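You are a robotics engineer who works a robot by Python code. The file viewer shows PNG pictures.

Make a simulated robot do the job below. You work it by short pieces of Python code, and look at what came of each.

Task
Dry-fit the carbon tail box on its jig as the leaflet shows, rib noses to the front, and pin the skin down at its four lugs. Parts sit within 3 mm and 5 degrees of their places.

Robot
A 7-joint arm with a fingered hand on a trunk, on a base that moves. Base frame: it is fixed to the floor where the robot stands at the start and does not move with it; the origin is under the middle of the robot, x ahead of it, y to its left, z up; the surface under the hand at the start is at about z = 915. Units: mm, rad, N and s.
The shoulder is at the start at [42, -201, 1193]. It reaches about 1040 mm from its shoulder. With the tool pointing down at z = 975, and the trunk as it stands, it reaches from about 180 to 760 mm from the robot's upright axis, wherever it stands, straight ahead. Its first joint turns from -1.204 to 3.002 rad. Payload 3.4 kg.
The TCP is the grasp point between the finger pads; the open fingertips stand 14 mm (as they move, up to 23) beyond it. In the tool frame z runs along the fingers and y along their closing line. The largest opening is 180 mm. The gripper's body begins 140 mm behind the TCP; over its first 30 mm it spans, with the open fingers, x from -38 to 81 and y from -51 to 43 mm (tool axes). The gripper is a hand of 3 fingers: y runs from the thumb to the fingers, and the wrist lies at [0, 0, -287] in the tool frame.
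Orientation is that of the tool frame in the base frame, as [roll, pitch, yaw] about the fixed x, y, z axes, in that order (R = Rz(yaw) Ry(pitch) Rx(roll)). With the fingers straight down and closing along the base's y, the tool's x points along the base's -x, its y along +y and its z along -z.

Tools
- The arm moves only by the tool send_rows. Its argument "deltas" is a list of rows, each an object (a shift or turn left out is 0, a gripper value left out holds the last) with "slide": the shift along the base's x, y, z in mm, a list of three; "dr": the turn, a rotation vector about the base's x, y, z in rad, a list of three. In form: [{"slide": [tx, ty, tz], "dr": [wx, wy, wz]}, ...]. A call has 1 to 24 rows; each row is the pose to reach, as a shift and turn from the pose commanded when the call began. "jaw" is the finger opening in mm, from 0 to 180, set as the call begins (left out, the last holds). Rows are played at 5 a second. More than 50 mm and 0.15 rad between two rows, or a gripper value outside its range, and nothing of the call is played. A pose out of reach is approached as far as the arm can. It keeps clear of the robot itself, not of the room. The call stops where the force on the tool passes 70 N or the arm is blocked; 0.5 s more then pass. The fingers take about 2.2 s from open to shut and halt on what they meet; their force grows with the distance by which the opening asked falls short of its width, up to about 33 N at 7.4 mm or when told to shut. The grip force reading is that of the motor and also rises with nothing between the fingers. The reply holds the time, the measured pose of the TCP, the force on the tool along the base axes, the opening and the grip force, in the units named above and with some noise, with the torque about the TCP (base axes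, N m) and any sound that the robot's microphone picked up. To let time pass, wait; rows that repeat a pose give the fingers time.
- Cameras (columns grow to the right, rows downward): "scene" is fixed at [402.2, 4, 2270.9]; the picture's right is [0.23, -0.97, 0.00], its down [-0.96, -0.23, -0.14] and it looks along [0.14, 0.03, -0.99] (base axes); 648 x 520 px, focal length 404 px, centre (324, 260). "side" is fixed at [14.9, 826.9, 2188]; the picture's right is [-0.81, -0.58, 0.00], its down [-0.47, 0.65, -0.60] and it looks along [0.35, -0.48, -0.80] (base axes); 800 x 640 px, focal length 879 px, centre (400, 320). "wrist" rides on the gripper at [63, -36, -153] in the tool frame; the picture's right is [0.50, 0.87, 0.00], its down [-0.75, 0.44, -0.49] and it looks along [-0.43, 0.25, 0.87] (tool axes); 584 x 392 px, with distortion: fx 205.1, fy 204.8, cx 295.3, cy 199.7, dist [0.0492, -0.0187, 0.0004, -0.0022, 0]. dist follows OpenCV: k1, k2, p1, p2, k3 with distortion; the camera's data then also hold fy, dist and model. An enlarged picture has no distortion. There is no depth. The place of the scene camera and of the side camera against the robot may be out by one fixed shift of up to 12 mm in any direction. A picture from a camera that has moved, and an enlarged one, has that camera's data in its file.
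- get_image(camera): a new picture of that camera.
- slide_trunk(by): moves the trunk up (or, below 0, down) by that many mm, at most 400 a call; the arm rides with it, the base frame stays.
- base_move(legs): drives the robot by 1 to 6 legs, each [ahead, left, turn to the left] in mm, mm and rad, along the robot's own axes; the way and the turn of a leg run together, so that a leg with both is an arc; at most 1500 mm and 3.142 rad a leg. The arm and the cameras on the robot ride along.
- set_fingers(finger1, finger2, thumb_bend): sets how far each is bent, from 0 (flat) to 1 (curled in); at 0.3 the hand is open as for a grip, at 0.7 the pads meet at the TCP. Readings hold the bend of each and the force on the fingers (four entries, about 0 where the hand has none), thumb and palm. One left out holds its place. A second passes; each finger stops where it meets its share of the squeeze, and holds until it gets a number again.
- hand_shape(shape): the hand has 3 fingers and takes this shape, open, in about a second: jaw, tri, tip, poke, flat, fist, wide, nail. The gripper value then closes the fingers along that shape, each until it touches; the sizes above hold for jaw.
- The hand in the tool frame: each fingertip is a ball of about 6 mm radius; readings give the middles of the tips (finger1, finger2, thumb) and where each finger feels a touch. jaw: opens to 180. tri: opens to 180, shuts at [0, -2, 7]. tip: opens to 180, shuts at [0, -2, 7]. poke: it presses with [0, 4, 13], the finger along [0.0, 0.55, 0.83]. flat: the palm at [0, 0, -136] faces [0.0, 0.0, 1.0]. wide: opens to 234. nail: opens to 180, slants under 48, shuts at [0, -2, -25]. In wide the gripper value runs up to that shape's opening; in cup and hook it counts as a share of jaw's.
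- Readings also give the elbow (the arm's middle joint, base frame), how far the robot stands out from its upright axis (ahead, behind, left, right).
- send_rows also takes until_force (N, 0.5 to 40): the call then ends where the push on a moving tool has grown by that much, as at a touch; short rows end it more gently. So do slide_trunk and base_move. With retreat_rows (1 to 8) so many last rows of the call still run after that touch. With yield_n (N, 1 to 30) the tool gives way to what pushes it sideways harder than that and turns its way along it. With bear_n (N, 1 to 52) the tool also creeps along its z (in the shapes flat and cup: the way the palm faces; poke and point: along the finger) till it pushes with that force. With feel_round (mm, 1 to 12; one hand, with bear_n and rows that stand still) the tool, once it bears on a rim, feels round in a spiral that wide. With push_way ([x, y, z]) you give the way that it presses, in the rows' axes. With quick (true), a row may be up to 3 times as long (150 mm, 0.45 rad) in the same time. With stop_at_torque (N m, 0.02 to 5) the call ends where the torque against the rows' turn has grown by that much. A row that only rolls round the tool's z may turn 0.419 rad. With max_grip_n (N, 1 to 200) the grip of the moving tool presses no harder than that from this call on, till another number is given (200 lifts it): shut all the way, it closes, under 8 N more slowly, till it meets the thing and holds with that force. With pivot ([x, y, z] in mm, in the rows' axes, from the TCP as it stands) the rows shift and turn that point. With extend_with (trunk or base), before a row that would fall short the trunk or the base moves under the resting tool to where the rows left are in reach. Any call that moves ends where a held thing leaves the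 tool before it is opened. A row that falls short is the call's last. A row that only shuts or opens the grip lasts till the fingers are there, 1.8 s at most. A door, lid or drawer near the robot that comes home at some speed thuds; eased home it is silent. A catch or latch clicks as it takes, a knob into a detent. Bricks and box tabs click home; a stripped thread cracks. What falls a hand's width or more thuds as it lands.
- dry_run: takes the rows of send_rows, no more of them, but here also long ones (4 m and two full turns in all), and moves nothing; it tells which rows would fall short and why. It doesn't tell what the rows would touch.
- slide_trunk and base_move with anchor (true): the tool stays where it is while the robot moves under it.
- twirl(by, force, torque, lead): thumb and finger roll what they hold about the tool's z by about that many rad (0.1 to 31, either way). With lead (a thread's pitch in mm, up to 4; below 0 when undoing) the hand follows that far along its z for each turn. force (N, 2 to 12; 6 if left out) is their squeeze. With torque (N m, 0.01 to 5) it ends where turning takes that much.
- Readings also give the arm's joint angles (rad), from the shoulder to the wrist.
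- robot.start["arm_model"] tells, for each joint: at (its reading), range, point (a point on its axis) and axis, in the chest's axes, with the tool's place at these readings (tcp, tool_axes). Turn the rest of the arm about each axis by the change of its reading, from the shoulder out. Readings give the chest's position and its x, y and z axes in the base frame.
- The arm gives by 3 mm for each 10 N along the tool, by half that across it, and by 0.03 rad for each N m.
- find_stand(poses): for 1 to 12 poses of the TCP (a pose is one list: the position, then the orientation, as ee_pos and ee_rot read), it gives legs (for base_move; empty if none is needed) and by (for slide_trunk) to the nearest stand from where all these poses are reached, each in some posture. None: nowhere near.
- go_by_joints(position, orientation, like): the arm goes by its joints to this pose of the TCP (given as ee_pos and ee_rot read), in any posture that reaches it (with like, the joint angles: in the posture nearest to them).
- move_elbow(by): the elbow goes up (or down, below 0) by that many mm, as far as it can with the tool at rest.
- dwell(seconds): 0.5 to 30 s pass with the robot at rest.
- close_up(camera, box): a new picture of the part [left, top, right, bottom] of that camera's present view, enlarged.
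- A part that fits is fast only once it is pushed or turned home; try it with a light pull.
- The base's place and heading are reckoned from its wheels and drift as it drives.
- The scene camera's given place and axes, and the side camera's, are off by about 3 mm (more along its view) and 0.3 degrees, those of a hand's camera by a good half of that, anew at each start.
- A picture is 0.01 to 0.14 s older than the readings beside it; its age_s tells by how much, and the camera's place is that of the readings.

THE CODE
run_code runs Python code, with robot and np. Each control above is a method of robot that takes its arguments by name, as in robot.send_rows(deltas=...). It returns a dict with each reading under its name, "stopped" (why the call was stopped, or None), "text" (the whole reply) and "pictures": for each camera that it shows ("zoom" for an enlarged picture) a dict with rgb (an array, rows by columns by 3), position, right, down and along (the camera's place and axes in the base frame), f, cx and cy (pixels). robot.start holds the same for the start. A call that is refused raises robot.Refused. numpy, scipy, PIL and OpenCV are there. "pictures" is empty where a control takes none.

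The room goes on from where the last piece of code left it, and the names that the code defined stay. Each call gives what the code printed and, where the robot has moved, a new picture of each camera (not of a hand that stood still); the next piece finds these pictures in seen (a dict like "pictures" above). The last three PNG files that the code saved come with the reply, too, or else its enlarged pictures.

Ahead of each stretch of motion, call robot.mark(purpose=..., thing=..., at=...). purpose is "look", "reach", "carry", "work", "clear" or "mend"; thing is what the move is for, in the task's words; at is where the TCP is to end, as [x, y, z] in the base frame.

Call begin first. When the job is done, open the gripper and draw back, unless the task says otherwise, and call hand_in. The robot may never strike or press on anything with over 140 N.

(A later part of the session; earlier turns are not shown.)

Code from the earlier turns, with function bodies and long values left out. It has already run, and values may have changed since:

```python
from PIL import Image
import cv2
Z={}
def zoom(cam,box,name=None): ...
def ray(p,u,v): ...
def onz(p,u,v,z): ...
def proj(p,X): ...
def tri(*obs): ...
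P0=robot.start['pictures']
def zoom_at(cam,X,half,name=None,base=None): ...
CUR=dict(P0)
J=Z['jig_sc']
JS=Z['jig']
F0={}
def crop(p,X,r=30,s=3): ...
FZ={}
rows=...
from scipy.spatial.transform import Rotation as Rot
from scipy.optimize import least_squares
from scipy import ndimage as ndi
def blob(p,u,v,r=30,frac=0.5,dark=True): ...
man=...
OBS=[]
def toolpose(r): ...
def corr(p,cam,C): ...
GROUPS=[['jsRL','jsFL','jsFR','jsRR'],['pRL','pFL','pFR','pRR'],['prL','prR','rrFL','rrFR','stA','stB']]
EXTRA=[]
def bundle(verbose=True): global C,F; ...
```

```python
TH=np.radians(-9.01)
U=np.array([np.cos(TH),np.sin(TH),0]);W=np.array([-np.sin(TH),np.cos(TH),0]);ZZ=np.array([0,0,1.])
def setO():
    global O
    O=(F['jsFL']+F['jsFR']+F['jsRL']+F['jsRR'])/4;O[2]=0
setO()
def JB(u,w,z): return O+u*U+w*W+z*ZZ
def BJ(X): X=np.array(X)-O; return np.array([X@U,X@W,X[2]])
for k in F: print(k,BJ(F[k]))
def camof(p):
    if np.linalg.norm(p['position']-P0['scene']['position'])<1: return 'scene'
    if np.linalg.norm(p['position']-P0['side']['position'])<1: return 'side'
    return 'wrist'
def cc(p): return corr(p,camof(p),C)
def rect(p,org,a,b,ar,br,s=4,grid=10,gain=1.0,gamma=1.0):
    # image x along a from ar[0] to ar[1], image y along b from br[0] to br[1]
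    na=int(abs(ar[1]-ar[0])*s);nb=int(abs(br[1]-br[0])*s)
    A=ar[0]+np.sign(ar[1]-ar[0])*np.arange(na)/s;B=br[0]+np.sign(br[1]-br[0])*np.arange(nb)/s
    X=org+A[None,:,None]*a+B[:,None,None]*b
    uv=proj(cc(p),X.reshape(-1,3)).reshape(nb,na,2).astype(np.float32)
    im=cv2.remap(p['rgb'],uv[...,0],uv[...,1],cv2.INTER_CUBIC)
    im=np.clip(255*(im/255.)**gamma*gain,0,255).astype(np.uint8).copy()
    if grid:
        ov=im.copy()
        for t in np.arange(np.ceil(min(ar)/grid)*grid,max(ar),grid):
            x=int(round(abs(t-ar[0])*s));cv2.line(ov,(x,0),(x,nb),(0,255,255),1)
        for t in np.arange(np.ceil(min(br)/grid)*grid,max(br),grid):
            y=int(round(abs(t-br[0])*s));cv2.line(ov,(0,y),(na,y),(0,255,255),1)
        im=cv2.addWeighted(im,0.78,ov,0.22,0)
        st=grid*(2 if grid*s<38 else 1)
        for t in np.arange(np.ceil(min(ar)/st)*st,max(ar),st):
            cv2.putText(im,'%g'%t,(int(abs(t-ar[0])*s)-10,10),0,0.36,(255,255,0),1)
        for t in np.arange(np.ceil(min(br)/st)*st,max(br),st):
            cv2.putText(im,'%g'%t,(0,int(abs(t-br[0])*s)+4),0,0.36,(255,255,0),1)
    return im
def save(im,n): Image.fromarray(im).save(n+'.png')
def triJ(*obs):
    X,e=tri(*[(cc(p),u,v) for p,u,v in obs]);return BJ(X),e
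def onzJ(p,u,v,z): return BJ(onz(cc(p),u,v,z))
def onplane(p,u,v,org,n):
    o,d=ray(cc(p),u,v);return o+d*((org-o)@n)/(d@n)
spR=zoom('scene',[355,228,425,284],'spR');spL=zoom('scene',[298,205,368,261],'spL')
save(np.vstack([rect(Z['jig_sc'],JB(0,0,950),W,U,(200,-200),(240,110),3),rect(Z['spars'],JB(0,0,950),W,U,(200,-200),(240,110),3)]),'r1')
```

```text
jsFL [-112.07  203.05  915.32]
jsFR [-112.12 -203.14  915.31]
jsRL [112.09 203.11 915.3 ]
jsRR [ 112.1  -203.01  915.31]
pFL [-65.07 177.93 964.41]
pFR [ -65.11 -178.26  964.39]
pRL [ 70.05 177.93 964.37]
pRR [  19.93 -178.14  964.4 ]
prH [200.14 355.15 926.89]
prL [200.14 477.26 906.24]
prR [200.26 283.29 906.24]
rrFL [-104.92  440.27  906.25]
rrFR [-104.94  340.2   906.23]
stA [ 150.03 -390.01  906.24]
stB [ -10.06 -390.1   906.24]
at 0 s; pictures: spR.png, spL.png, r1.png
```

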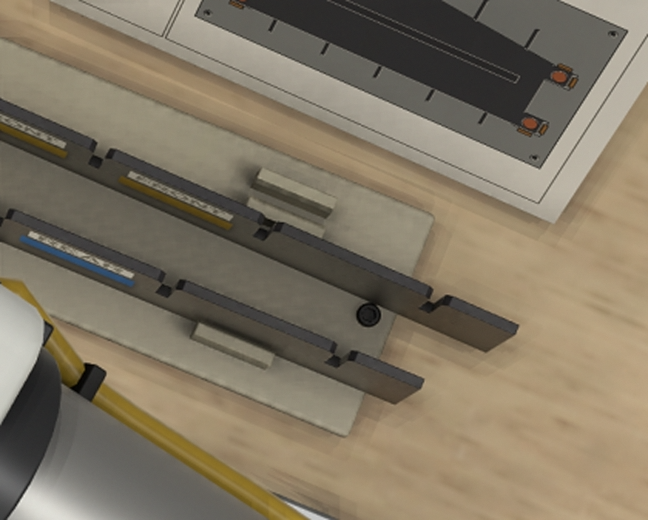

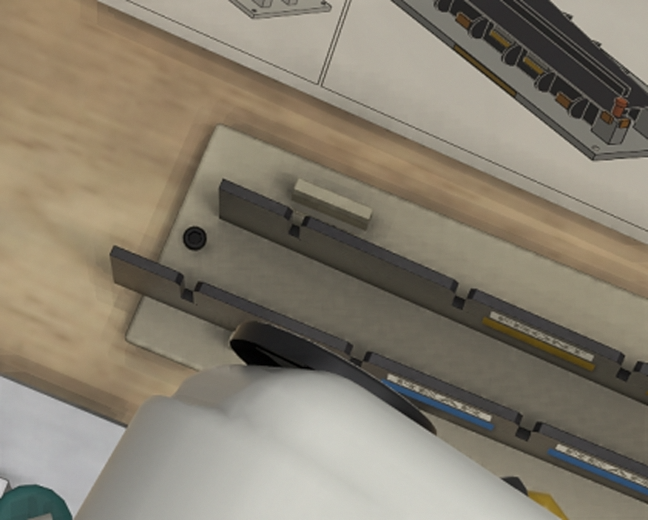

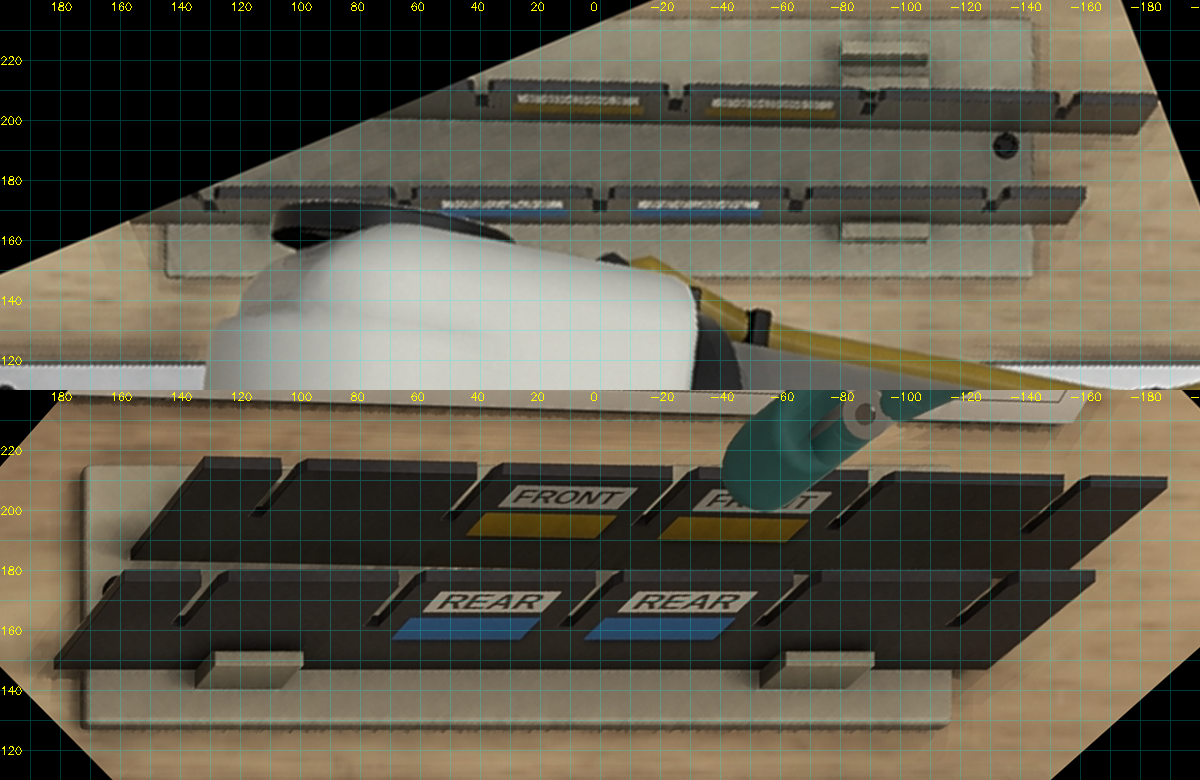

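```python
sL=zoom('side',[315,235,415,325],'sL');sR=zoom('side',[385,185,475,265],'sR')
wS=zoom('wrist',[150,130,290,235],'wS')
```

```text
at 0 s; pictures: sL.png, sR.png, wS.png
```

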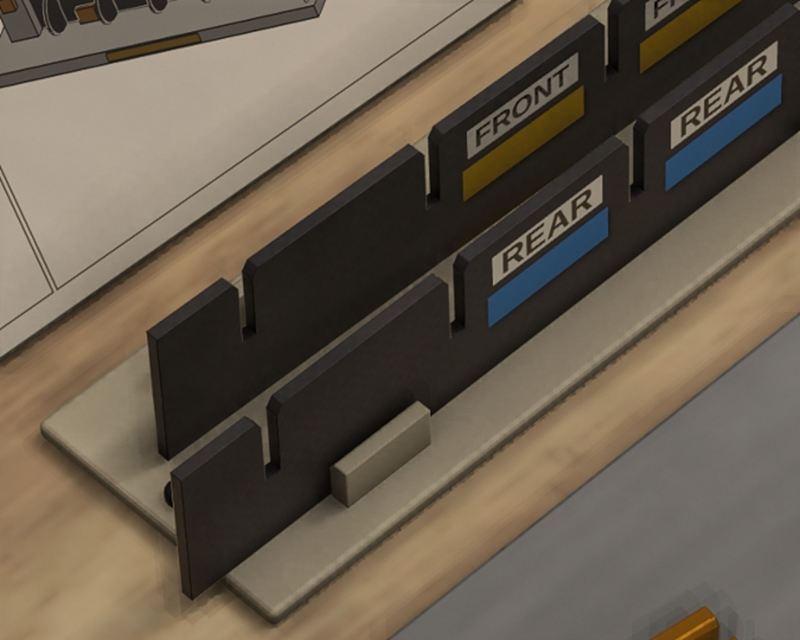

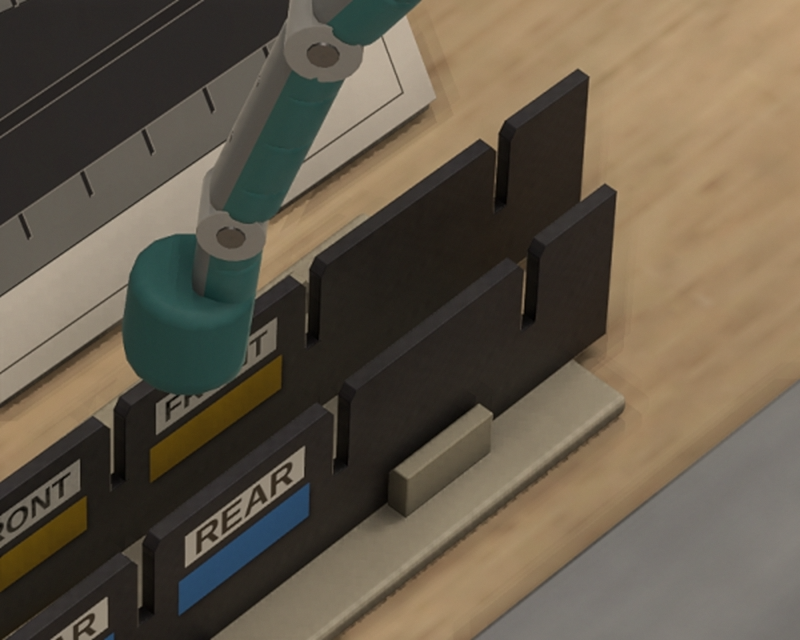

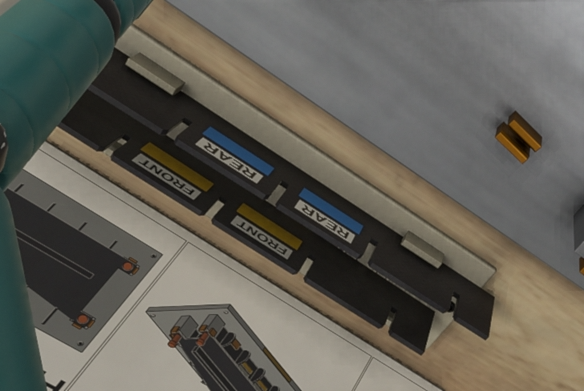

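```python
print('front spar top-back-left',triJ((spL,222,179),(sL,147,332)))
print('front spar top-front-left',triJ((spL,219,187),(sL,158,340)))
print('front spar bot-front-left',triJ((spL,219,217),(sL,168,461)))
print('front spar top-back-right',triJ((spR,519,324),(sR,578,69)))
print('front spar top-front-right',triJ((spR,516,332),(sR,589,77)))
print('front bot right',onzJ(spR,486,352,905))
print('rear top-back-left',triJ((spL,114,246),(sL,171,472)))
print('rear top-front-left',triJ((spL,111,254),(sL,182,481)))
print('rear bot-front-left',triJ((spL,113,282),(sL,192,601)))
print('rear top-back-right',triJ((spR,424,379),(sR,605,184)))
print('rear top-front-right',triJ((spR,421,387),(sR,617,192)))
print('rear bot-front-right',triJ((spR,395,404),(sR,606,334)))
print('screw',onzJ(spL,194,238,906.2),onzJ(spR,369,314,906.2))
```

```text
front spar top-back-left (array([214.45, 134.55, 954.73]), [0.11, 0.11])
front spar top-front-left (array([211.15, 134.26, 954.25]), [0.21, 0.21])
front spar bot-front-left (array([211.27, 134.59, 904.59]), [0.12, 0.12])
front spar top-back-right (array([ 208.14, -185.65,  954.24]), [0.04, 0.04])
front spar top-front-right (array([ 205.  , -185.92,  953.58]), [0.28, 0.28])
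front bot right [ 204.14 -185.48  905.  ]
rear top-back-left (array([176.88, 160.78, 954.7 ]), [0.23, 0.23])
rear top-front-left (array([173.65, 160.53, 953.87]), [0.09, 0.09])
rear bot-front-left (array([173.19, 161.3 , 905.  ]), [0.08, 0.08])
rear top-back-right (array([ 176.86, -161.55,  954.53]), [0.15, 0.15])
rear top-front-right (array([ 173.61, -161.86,  954.  ]), [0.18, 0.18])
rear bot-front-right (array([ 173.37, -161.77,  904.05]), [0.05, 0.05])
screw [200.07 139.98 906.2 ] [ 200.36 -140.54  906.2 ]
at 0 s; pictures: none, as the robot has not moved
```

```python
jL=zoom('side',[345,305,480,415],'jL');jR=zoom('side',[465,220,600,330],'jR')
im=np.vstack([np.hstack([rect(jL,JB(0,0,927.5),W,U,(200,60),(90,-90),4),rect(jR,JB(0,0,927.5),W,U,(-60,-200),(90,-90),4)])])
save(im,'r1')
save(np.vstack([rect(Z['spars'],JB(173.2,0,0),W,ZZ,(170,-170),(965,895),3.6,gamma=0.6),rect(Z['spars'],JB(207.7,-25.6,0),W+0.02*U,ZZ,(170,-170),(965,895),3.6,gamma=0.6)]),'r2')
save(np.hstack([rect(Z['w0'],JB(0,0,927.5),W,U,(200,60),(90,-90),4),rect(Z['w0'],JB(0,0,927.5),W,U,(-60,-200),(90,-90),4)]),'r3')
```

```text
at 0 s; pictures: r1.png, r2.png, r3.png
```

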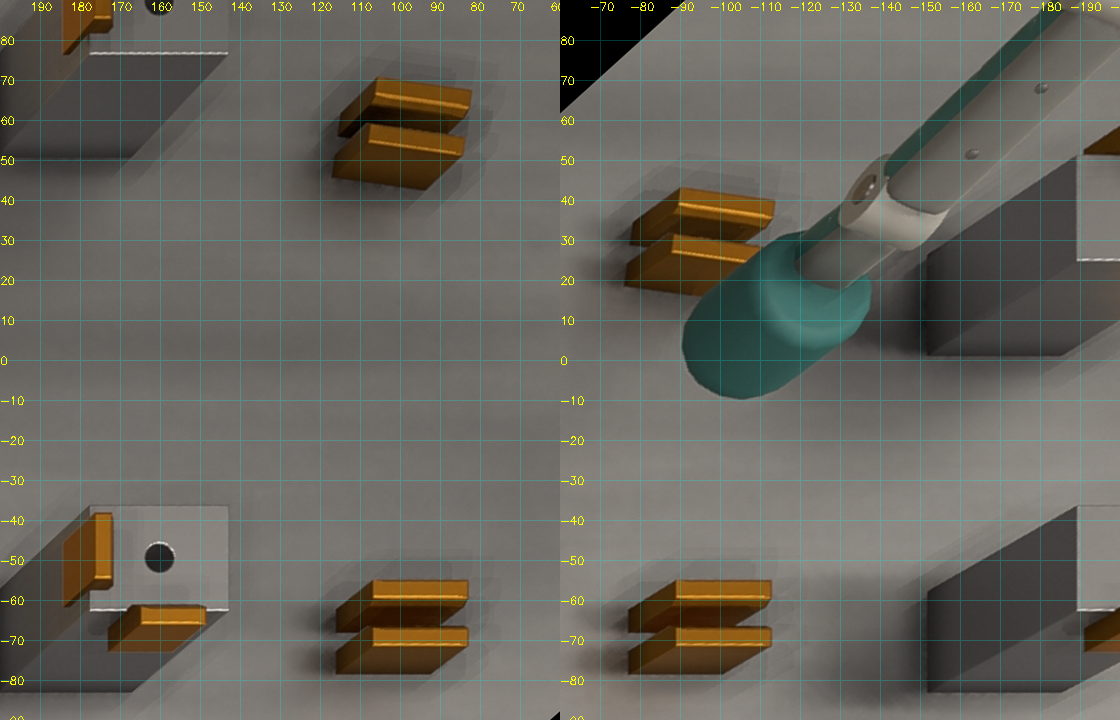

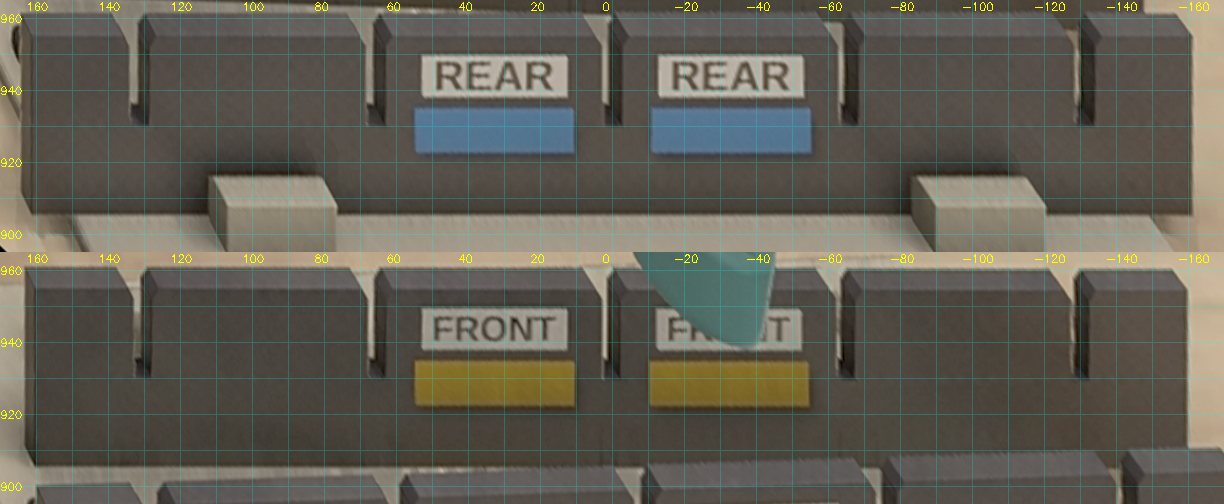

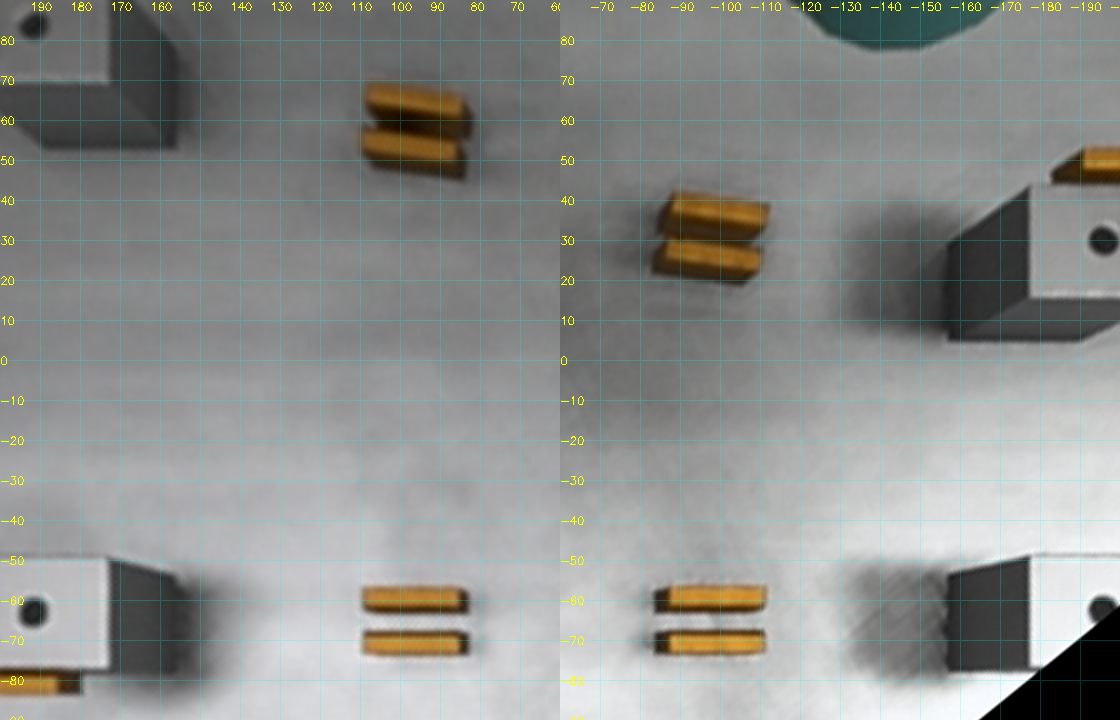

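```python
rA=zoom('scene',[196,208,272,270],'rA');rB=zoom('scene',[184,238,260,300],'rB')
save(rect(Z['ribs_sc'],JB(0,0,950),W,U,(510,270),(130,-130),4,gamma=0.7),'r1')
save(rect(Z['ribs'],JB(0,0,950),W,U,(510,270),(130,-130),4,gamma=0.6),'r2')
wR=zoom('wrist',[315,155,445,265],'wR')
```

```text
at 0 s; pictures: r1.png, r2.png, wR.png
```

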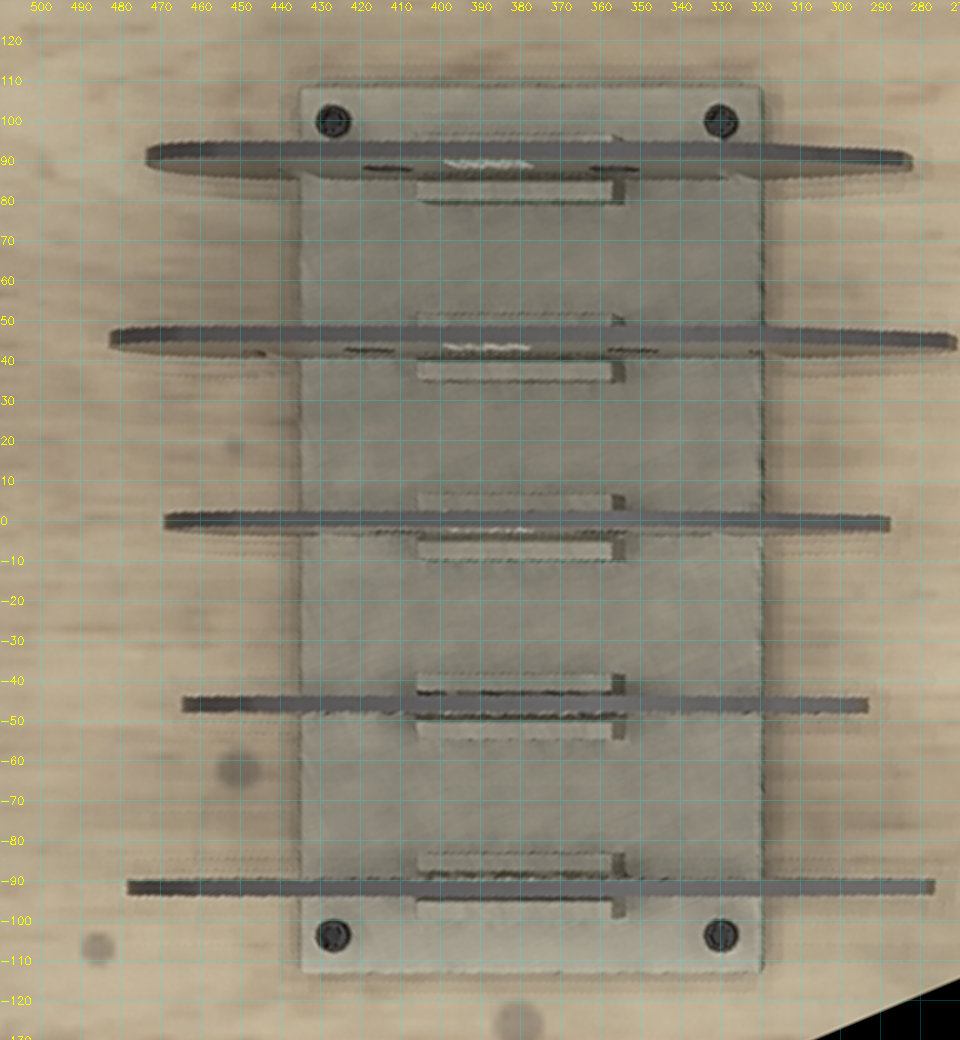

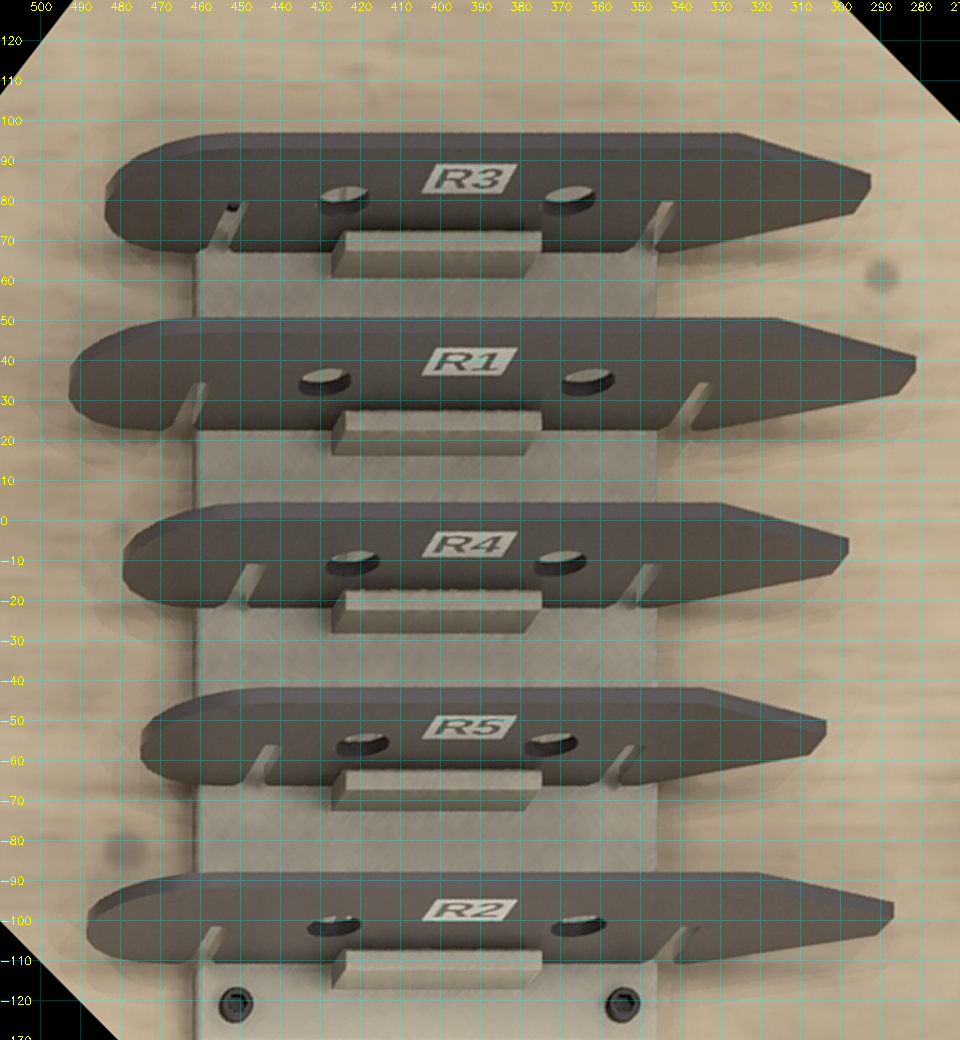

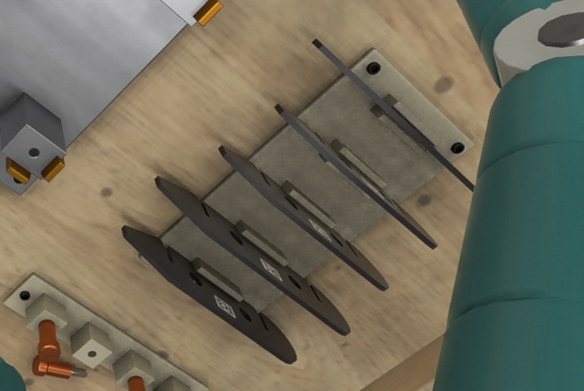

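```python
RIBU={'R3':92,'R1':46,'R4':0,'R5':-46,'R2':-92}
ims=[]
for n,u in RIBU.items():
    p=zoom_at('side',JB(u,385,930),75);Z['rib'+n]=p
    ims.append(rect(p,JB(u-2,0,0),W,ZZ,(505,265),(965,898),5,gamma=0.55))
save(np.vstack(ims[:3]),'r1');save(np.vstack(ims[3:]),'r2')
```

```text
at 0 s; pictures: r1.png, r2.png
```

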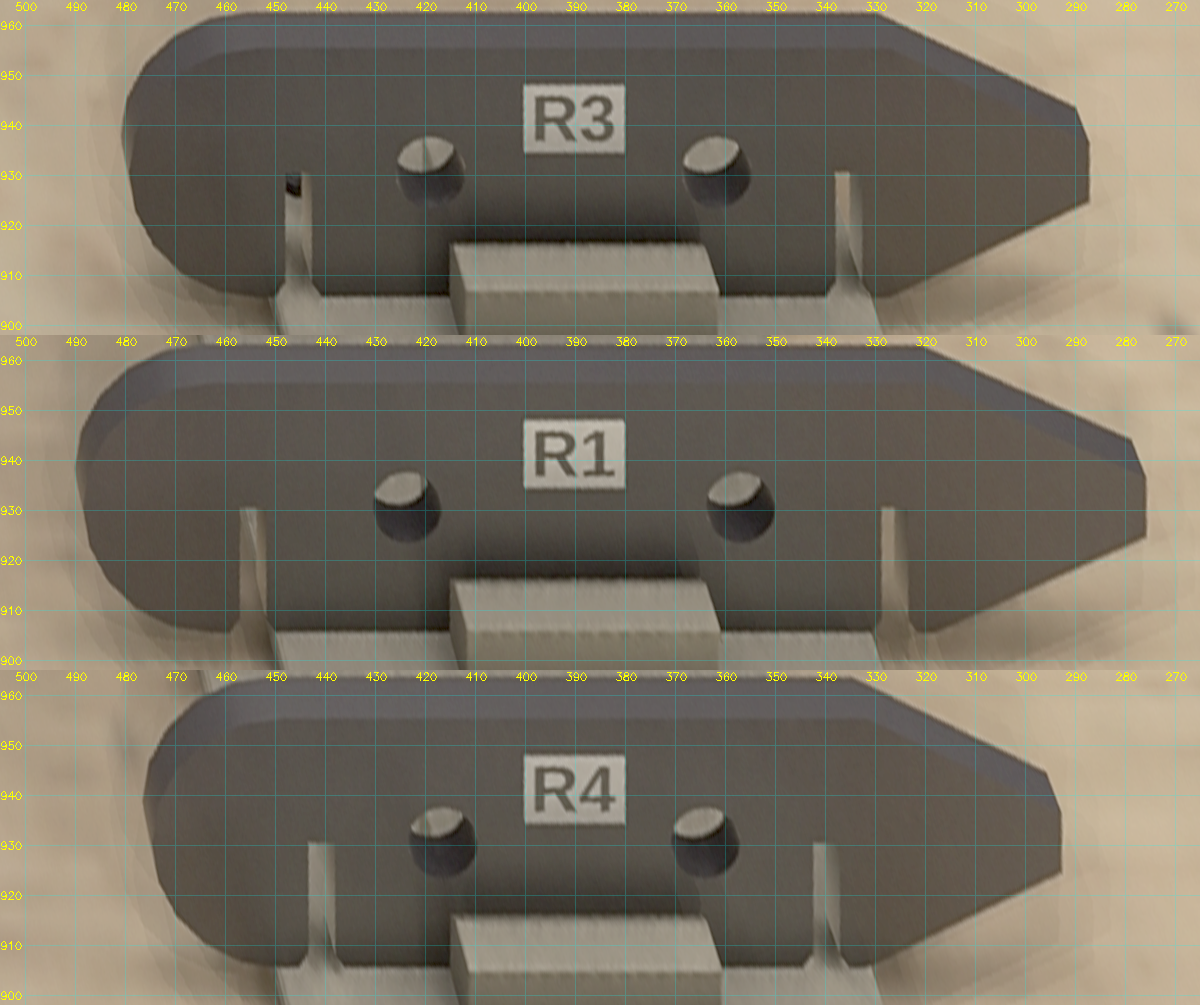

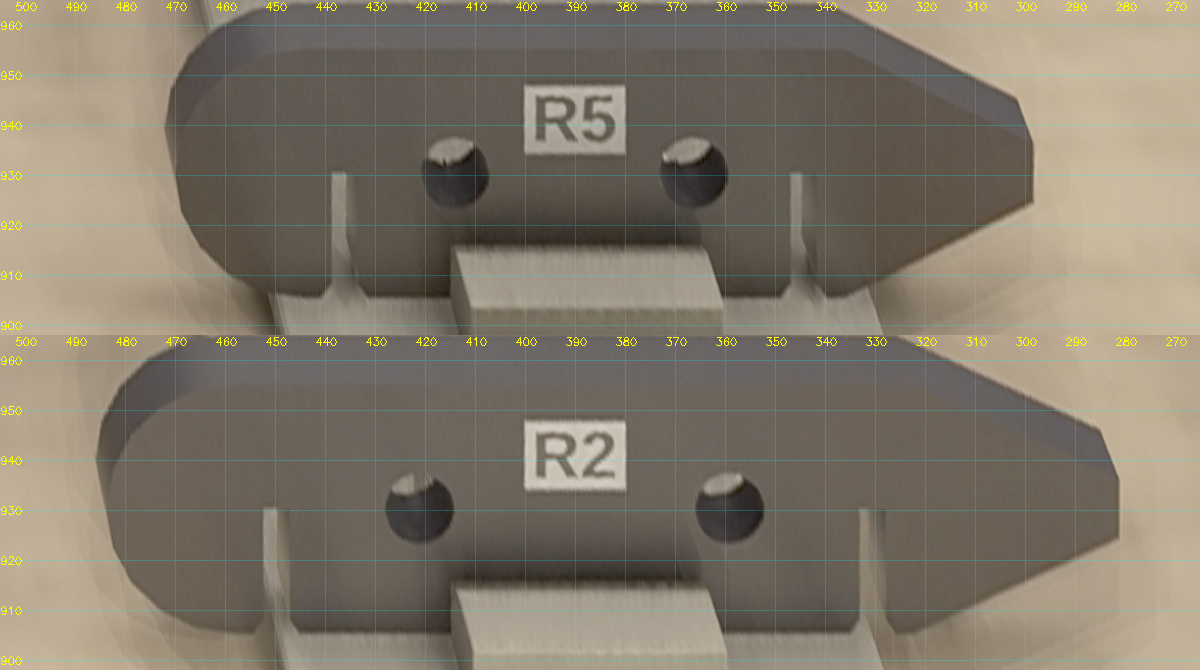

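```python
kL=zoom('scene',[452,230,532,294],'kL');kR=zoom('scene',[505,245,585,309],'kR')
wK=zoom('wrist',[0,40,110,150],'wK')
```

```text
at 0 s; pictures: kL.png, kR.png, wK.png
```

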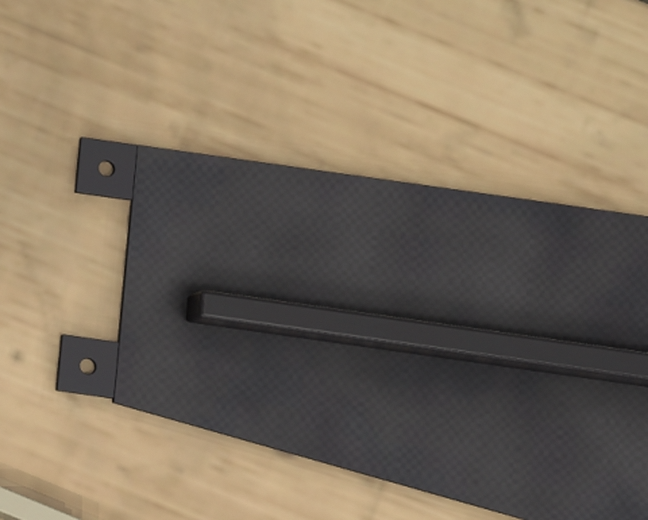

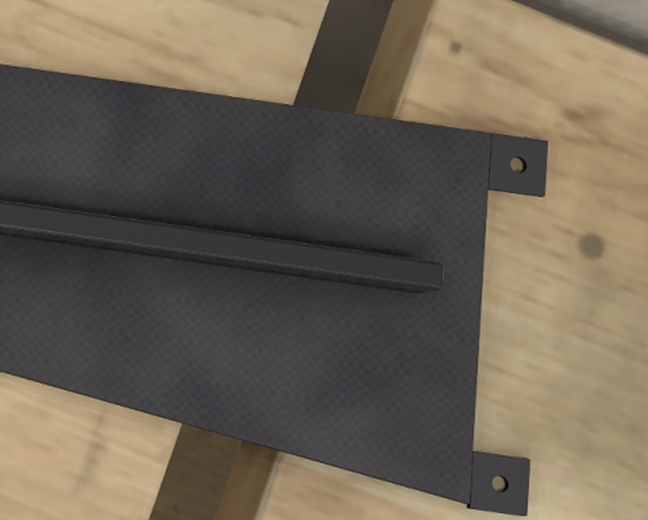

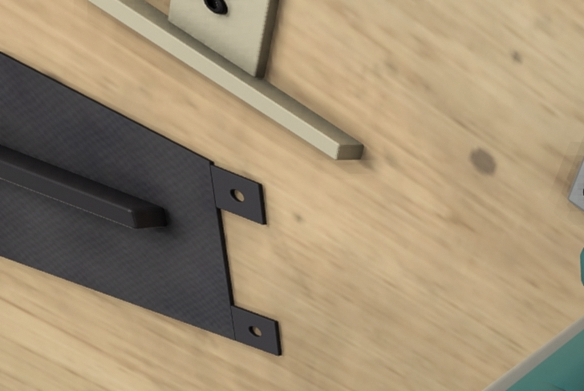

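```python
pS=zoom('scene',[222,175,290,229],'pS');pD=zoom('side',[195,330,280,398],'pD')
pP=zoom('side',[395,365,460,417],'pP')
```

```text
at 0 s; pictures: pS.png, pD.png, pP.png
```

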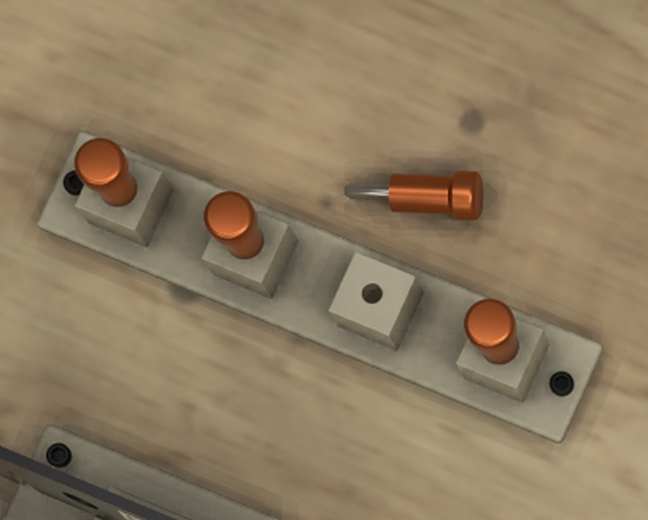

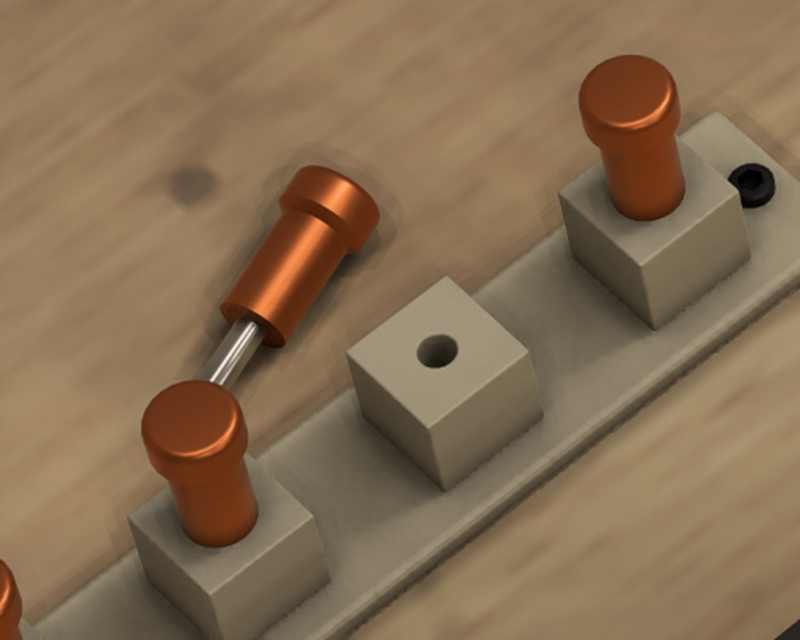

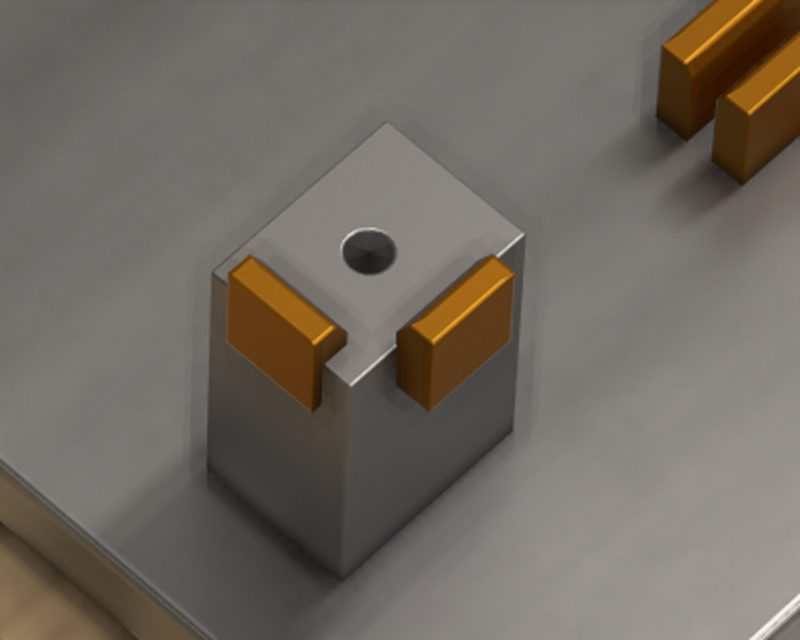

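```python
sc=P0['scene'];sd=P0['side']
for a,b in[((322,132),(197,164)),((457,189),(381,58)),((304,202),(273,308)),((416,250),(434,200))]:
    print('leaflet',triJ((sc,*a),(sd,*b)))
print('skin holes',triJ((kL,106,168),(wK,256,331)),triJ((kL,87,366),(wK,237,196)))
SH=[onzJ(kL,106,168,904),onzJ(kL,87,366,904),onzJ(kR,517,164,904),onzJ(kR,499,483,904)]
print(np.array(SH));print([np.linalg.norm(SH[i]-SH[j]).round(1) for i,j in[(0,1),(2,3),(0,2),(1,3)]])
print('stiffener top',triJ((kL,204,293),(wK,135,228)),triJ((kL,201,321),(wK,131,211)))
for z in (920,925,930): print(z,onzJ(kL,204,293,z),onzJ(kL,201,321,z),onzJ(kR,443,264,z),onzJ(kR,441,290,z))
print('pin tops',triJ((pS,490,322),(pD,629,90)),triJ((pS,229,214),(pD,194,421)))
print('lying',onzJ(pS,345,190,906),onzJ(pS,389,192,908),onzJ(pS,483,196,910))
def Rtool(yang,tilt=None):
    y=np.array([np.cos(yang),np.sin(yang),0]);z=np.array([0,0,-1.]);return np.c_[np.cross(y,z),y,z]
def pose6(p,R): return list(map(float,np.r_[p,Rot.from_matrix(R).as_euler('xyz')]))
Ra=Rtool(TH+np.pi);Rb=Rtool(TH+1.5*np.pi)
sets={'spars':[pose6(JB(210,-26,945),Ra),pose6(JB(210,-26,1040),Ra),pose6(JB(-65,0,955),Ra),pose6(JB(-65,0,1040),Ra)],
'ribs':[pose6(JB(92,390,945),Ra),pose6(JB(92,390,1040),Ra),pose6(JB(-92,390,945),Ra),pose6(JB(-19,-130,955),Rb),pose6(JB(0,130,955),Rb)],
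'skin':[pose6(JB(310,-550,920),Ra),pose6(JB(310,-550,1020),Ra)],
'pins':[pose6(JB(200,455,950),Ra),pose6(JB(200,455,1030),Ra),pose6(JB(-65,-178,990),Ra),pose6(JB(70,178,990),Ra)]}
for k,v in sets.items(): print(k,robot.find_stand(poses=v)['text'])
print('all',robot.find_stand(poses=sets['ribs']+sets['skin']+sets['pins'])['text'])
```

```text
leaflet (array([ 424.59,  222.6 , 1160.32]), [2.01, 2.01])
leaflet (array([ 416.61, -200.13, 1154.31]), [0.44, 0.44])
leaflet (array([272.12, 226.55, 909.32]), [0.76, 0.76])
leaflet (array([ 268.9 , -196.97,  885.75]), [3.06, 3.06])
skin holes (array([ 331.06, -349.2 ,  900.96]), [0.04, 0.04]) (array([ 248.36, -369.99,  902.78]), [0.29, 0.29])
[[ 330.14 -348.44  904.  ]
 [ 247.86 -369.85  904.  ]
 [ 420.13 -691.63  904.  ]
 [ 289.69 -725.86  904.  ]]
[np.float64(85.0), np.float64(134.9), np.float64(354.8), np.float64(358.5)]
stiffener top (array([ 292.34, -399.76,  918.97]), [0.5, 0.5]) (array([ 280.96, -401.36,  920.93]), [1.42, 1.42])
920 [ 291.7 -399.8  920. ] [ 280.17 -402.61  920.  ] [ 362.62 -668.01  920.  ] [ 352.  -670.6  920. ]
925 [ 290.36 -398.28  925.  ] [ 278.88 -401.08  925.  ] [ 361.02 -665.5   925.  ] [ 350.44 -668.08  925.  ]
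930 [ 289.03 -396.76  930.  ] [ 277.58 -399.55  930.  ] [ 359.43 -662.99  930.  ] [ 348.88 -665.56  930.  ]
pin tops (array([200.32, 304.47, 958.11]), [0.02, 0.02]) (array([200.38, 404.88, 957.4 ]), [0.33, 0.33])
lying [235.95 385.21 906.  ] [241.05 369.53 908.  ] [252.52 336.78 910.  ]
spars legs: [[75.0, 0.0, 0.0]]
by: 0.0
ribs legs: [[75.0, 225.0, 0.0]]
by: 0.0
skin legs: [[0.0, -300.0, 0.0], [0.0, 0.0, 0.262]]
by: 0.0
pins legs: [[75.0, 300.0, 0.0], [0.0, 0.0, 0.524]]
by: 0.0
all legs: None
by: None
at 0 s; pictures: scene, wrist, side
```

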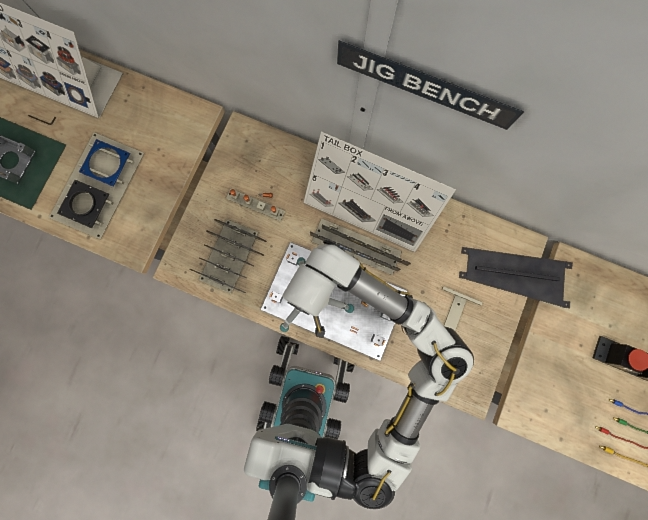

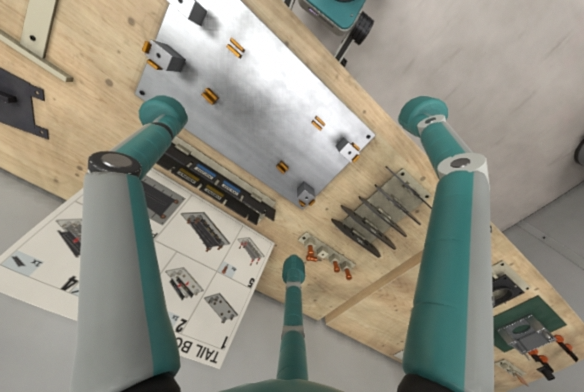

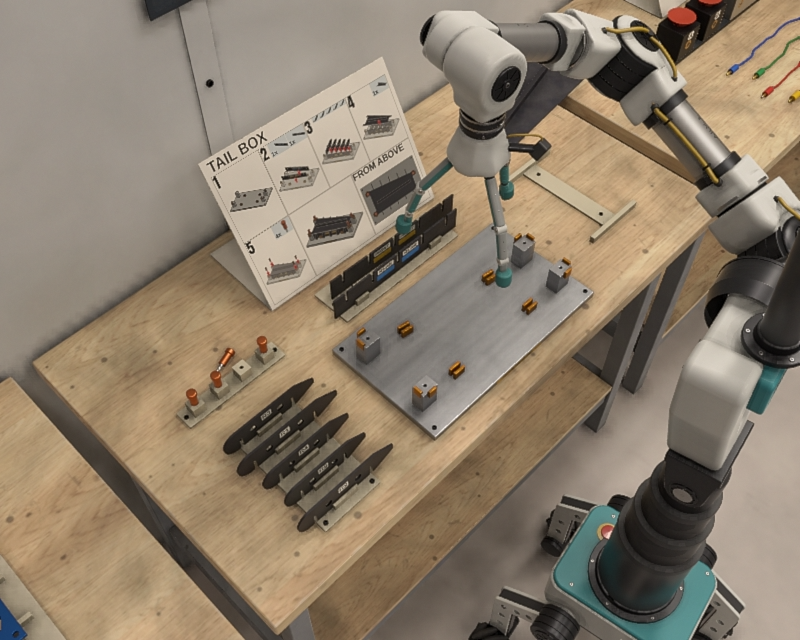

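```python
AM=robot.start['arm_model']
q0=np.array(AM['at']);PT=np.array(AM['point']);AX=np.array(AM['axis']);AX/=np.linalg.norm(AX,axis=1)[:,None];RG=np.array(AM['range'])
T0=np.array(AM['tcp']);R0=np.array(AM['tool_axes']).T
LAST=robot.start
def fk(q,r=None,allp=False):
    r=r or LAST
    R=np.eye(3);t=np.zeros(3);pts=[]
    for i in range(7):
        pts.append(R@PT[i]+t)
        Ri=Rot.from_rotvec(AX[i]*(q[i]-q0[i])).as_matrix()
        t=t+R@(PT[i]-Ri@PT[i]);R=R@Ri
    Rc=np.array(r['chest axes']).T;pc=np.array(r['chest position'])
    if allp: return np.array(pts)@Rc.T+pc
    return Rc@(R@T0+t)+pc,Rc@R@R0
print(fk(q0));print(fk(q0,allp=True))
def ik(p,R,qs,r=None,wq=0.02):
    def res(q):
        a,b=fk(q,r);return np.r_[a-p,200*Rot.from_matrix(b@R.T).as_rotvec(),wq*(q-qs)*10]
    s=least_squares(res,np.clip(qs,RG[:,0]+1e-3,RG[:,1]-1e-3),bounds=(RG[:,0],RG[:,1]))
    return s.x,np.linalg.norm(s.fun[:6])
CMDp,CMDR=toolpose(robot.start)
def row(p,R): return {'slide':list(map(float,p-CMDp)),'dr':list(map(float,Rot.from_matrix(R@CMDR.T).as_rotvec()))}
print(robot.dry_run(deltas=[row(JB(210,-26,1040),Ra),row(JB(210,-26,945),Ra),row(JB(210,-26,1040),Ra),row(JB(-65,0,1040),Ra),row(JB(-65,0,955),Ra)])['text'])
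for p in (JB(210,-26,1040),JB(210,-26,945),JB(-65,0,955)):
    print(p,ik(p,Ra,q0))
```

```text
(array([ 436.21,   54.14, 1224.74]), array([[-1.,  0.,  0.],
       [-0.,  1., -0.],
       [-0., -0., -1.]]))
[[  41.21 -125.7  1193.02]
 [  41.22 -200.6  1192.95]
 [ 142.77 -228.9  1240.06]
 [ 383.06 -264.88 1360.7 ]
 [ 438.84 -177.1  1416.75]
 [ 435.57   54.58 1511.99]
 [ 435.72   54.5  1456.93]]
every row is in reach
fingertips at the last pose, as now bent (base frame): [[341.0, -76.0, 948.0], [367.0, 87.0, 949.0], [497.0, -17.0, 949.0]]
[ 669.85  -72.04 1040.  ] (array([ 1.82,  0.35, -1.52,  0.97, -1.5 ,  1.75,  0.78]), np.float64(0.0006957104987762508))
[669.85 -72.04 945.  ] (array([ 1.7 ,  0.38, -1.57,  1.04, -1.54,  1.62,  0.81]), np.float64(0.0006440844402338065))
[402.32  -3.29 955.  ] (array([ 1.67,  0.5 , -1.47,  1.95, -1.51,  1.67,  1.61]), np.float64(0.00038106396438487356))
at 0 s; pictures: scene, wrist, side
```

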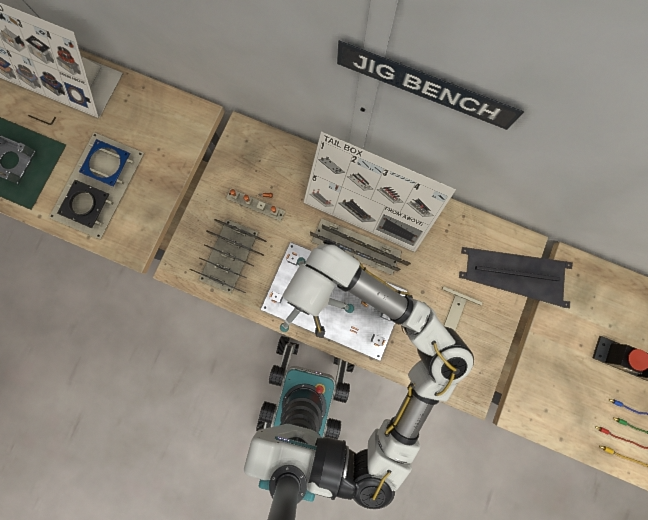

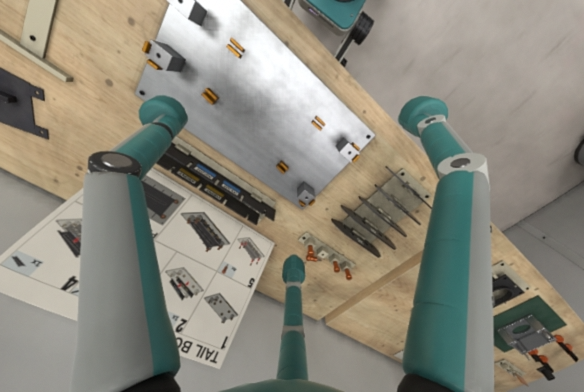

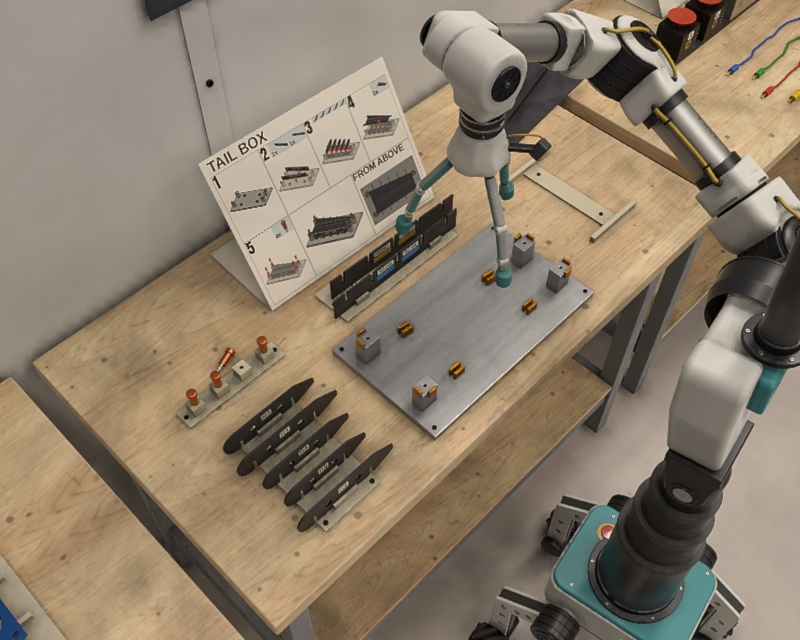

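```python
from scipy.spatial.transform import Slerp
from scipy.interpolate import CubicSpline
LOG=[]
def upd(r,show=True):
    global LAST
    LAST=r;LOG.append(r)
    for c,p in r.get('pictures',{}).items():
        if c!='zoom': CUR[c]=p
    if show:
        p,R=toolpose(r)
        print('t',r['time'],'stop',r['stopped'],'| tcpJ',BJ(p),'yawJ %.2f'%np.degrees((np.arctan2(R[1,1],R[0,1])-TH+np.pi)%(2*np.pi)-np.pi),'tilt(u,w) mrad',np.array([R[:,2]@U,R[:,2]@W])*1000,'| F',r['contact_force'],'M',r['moment'],'| open',r['opening'],'gf',r['gripper_force'])
        if 'sound' in r['text'] or 'heard' in r['text']: print([l for l in r['text'].split('\n') if 'sound' in l or 'heard' in l])
    return r
def meas(n=4):
    P=[];Q=[];Fo=[];Mo=[];T=[]
    for i in range(n):
        r=robot.get_image(camera='wrist');P.append(r['ee_pos']);Q.append(r['ee_rot']);Fo.append(r['contact_force']);Mo.append(r['moment']);T.append(r['fingertips'])
    CUR['wrist']=r['pictures']['wrist']
    return np.mean(P,0),Rot.from_euler('xyz',Q).mean().as_matrix(),np.mean(Fo,0),np.mean(Mo,0),np.mean(T,0),np.std(P,0)
try:
    print(meas(6))
except Exception as e: print('meas',repr(e))
def plan(p0,Rs,wps,vmax=36,wmax=0.12,rad=35,ease=True,nmin=2):
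    # wps: list of (p,R or None); corners are rounded, rotation is spread over the legs that name it
    Ps=[np.array(p0,float)]+[np.array(w[0],float) for w in wps]
    Rr=[Rs]
    for w in wps: Rr.append(w[1] if w[1] is not None else Rr[-1])
    dense=[];rots=[]
    for i in range(len(wps)):
        L=max(np.linalg.norm(Ps[i+1]-Ps[i]),Rot.from_matrix(Rr[i+1]@Rr[i].T).magnitude()*vmax/wmax);n=max(int(L),2)
        rv=Rot.from_matrix(Rr[i+1]@Rr[i].T).as_rotvec()
        for t in np.arange(n)/n:
            dense.append(Ps[i]+t*(Ps[i+1]-Ps[i]));rots.append((Rot.from_rotvec(rv*t)*Rot.from_matrix(Rr[i])).as_quat())
    dense.append(Ps[-1]);rots.append(Rot.from_matrix(Rr[-1]).as_quat())
    D=np.array(dense);Q=np.array(rots)
    for i in range(1,len(Q)):
        if Q[i]@Q[i-1]<0: Q[i]*=-1
    N=len(D);Ds=D.copy();Qs=Q.copy()
    if len(wps)>1:
        for i in range(N):
            h=int(min(rad,i,N-1-i));Ds[i]=D[i-h:i+h+1].mean(0);Qs[i]=Q[i-h:i+h+1].mean(0)
    L=N-1
    if ease:
        n=max(int(np.ceil(L/vmax))+2,nmin)
        wgt=np.minimum(1,np.minimum((np.arange(n)+1)/2.6,(n-np.arange(n))/3.2))
        while L*wgt.max()/wgt.sum()>vmax*1.08:
            n+=1;wgt=np.minimum(1,np.minimum((np.arange(n)+1)/2.6,(n-np.arange(n))/3.2))
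    else:
        n=max(int(np.ceil(L/vmax)),1);wgt=np.ones(n)
    s=np.cumsum(wgt)/wgt.sum()*L
    out=[]
    for t in s:
        i=min(int(t),N-2);f=t-i
        out.append((Ds[i]*(1-f)+Ds[i+1]*f,Rot.from_quat(Qs[i]*(1-f)+Qs[i+1]*f).as_matrix()))
    return out
def go(wps,jaw=None,frm=None,vmax=36,wmax=0.12,rad=35,ease=True,hold=0,dry=False,**kw):
    p0,Rs=frm if frm is not None else toolpose(LAST)
    pts=plan(p0,Rs,wps,vmax,wmax,rad,ease);pts+=[pts[-1]]*hold
    def mk(pp,pa,Ra_): return [{'slide':[float(v) for v in p-pa],'dr':[float(v) for v in Rot.from_matrix(R@Ra_.T).as_rotvec()]} for p,R in pp]
    if dry:
        sub=pts if len(pts)<=24 else pts[1::2][:23]+[pts[-1]]
        print(len(pts),'rows:',robot.dry_run(deltas=mk(sub,p0,Rs))['text'].split('fingertips')[0]);return
    pa,Ra_=p0,Rs
    for i in range(0,len(pts),24):
        rows=mk(pts[i:i+24],pa,Ra_)
        if jaw is not None and i==0:
            for rw in rows: rw['jaw']=float(jaw)
        r=robot.send_rows(deltas=rows,**kw)
        upd(r,i+24>=len(pts) or r['stopped'] is not None)
        if r['stopped']: break
        pa,Ra_=pts[min(i+23,len(pts)-1)]
    return r
Rf=Rtool(TH+np.pi-0.020)
tgt=JB(207.3,-25.6,1005)
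go([(JB(190,-20,1075),Rf),(tgt,Rf)],dry=True)
```

```text
meas KeyError('ee_pos')
16 rows: every row is in reach
at 0 s; pictures: scene, wrist, side
```

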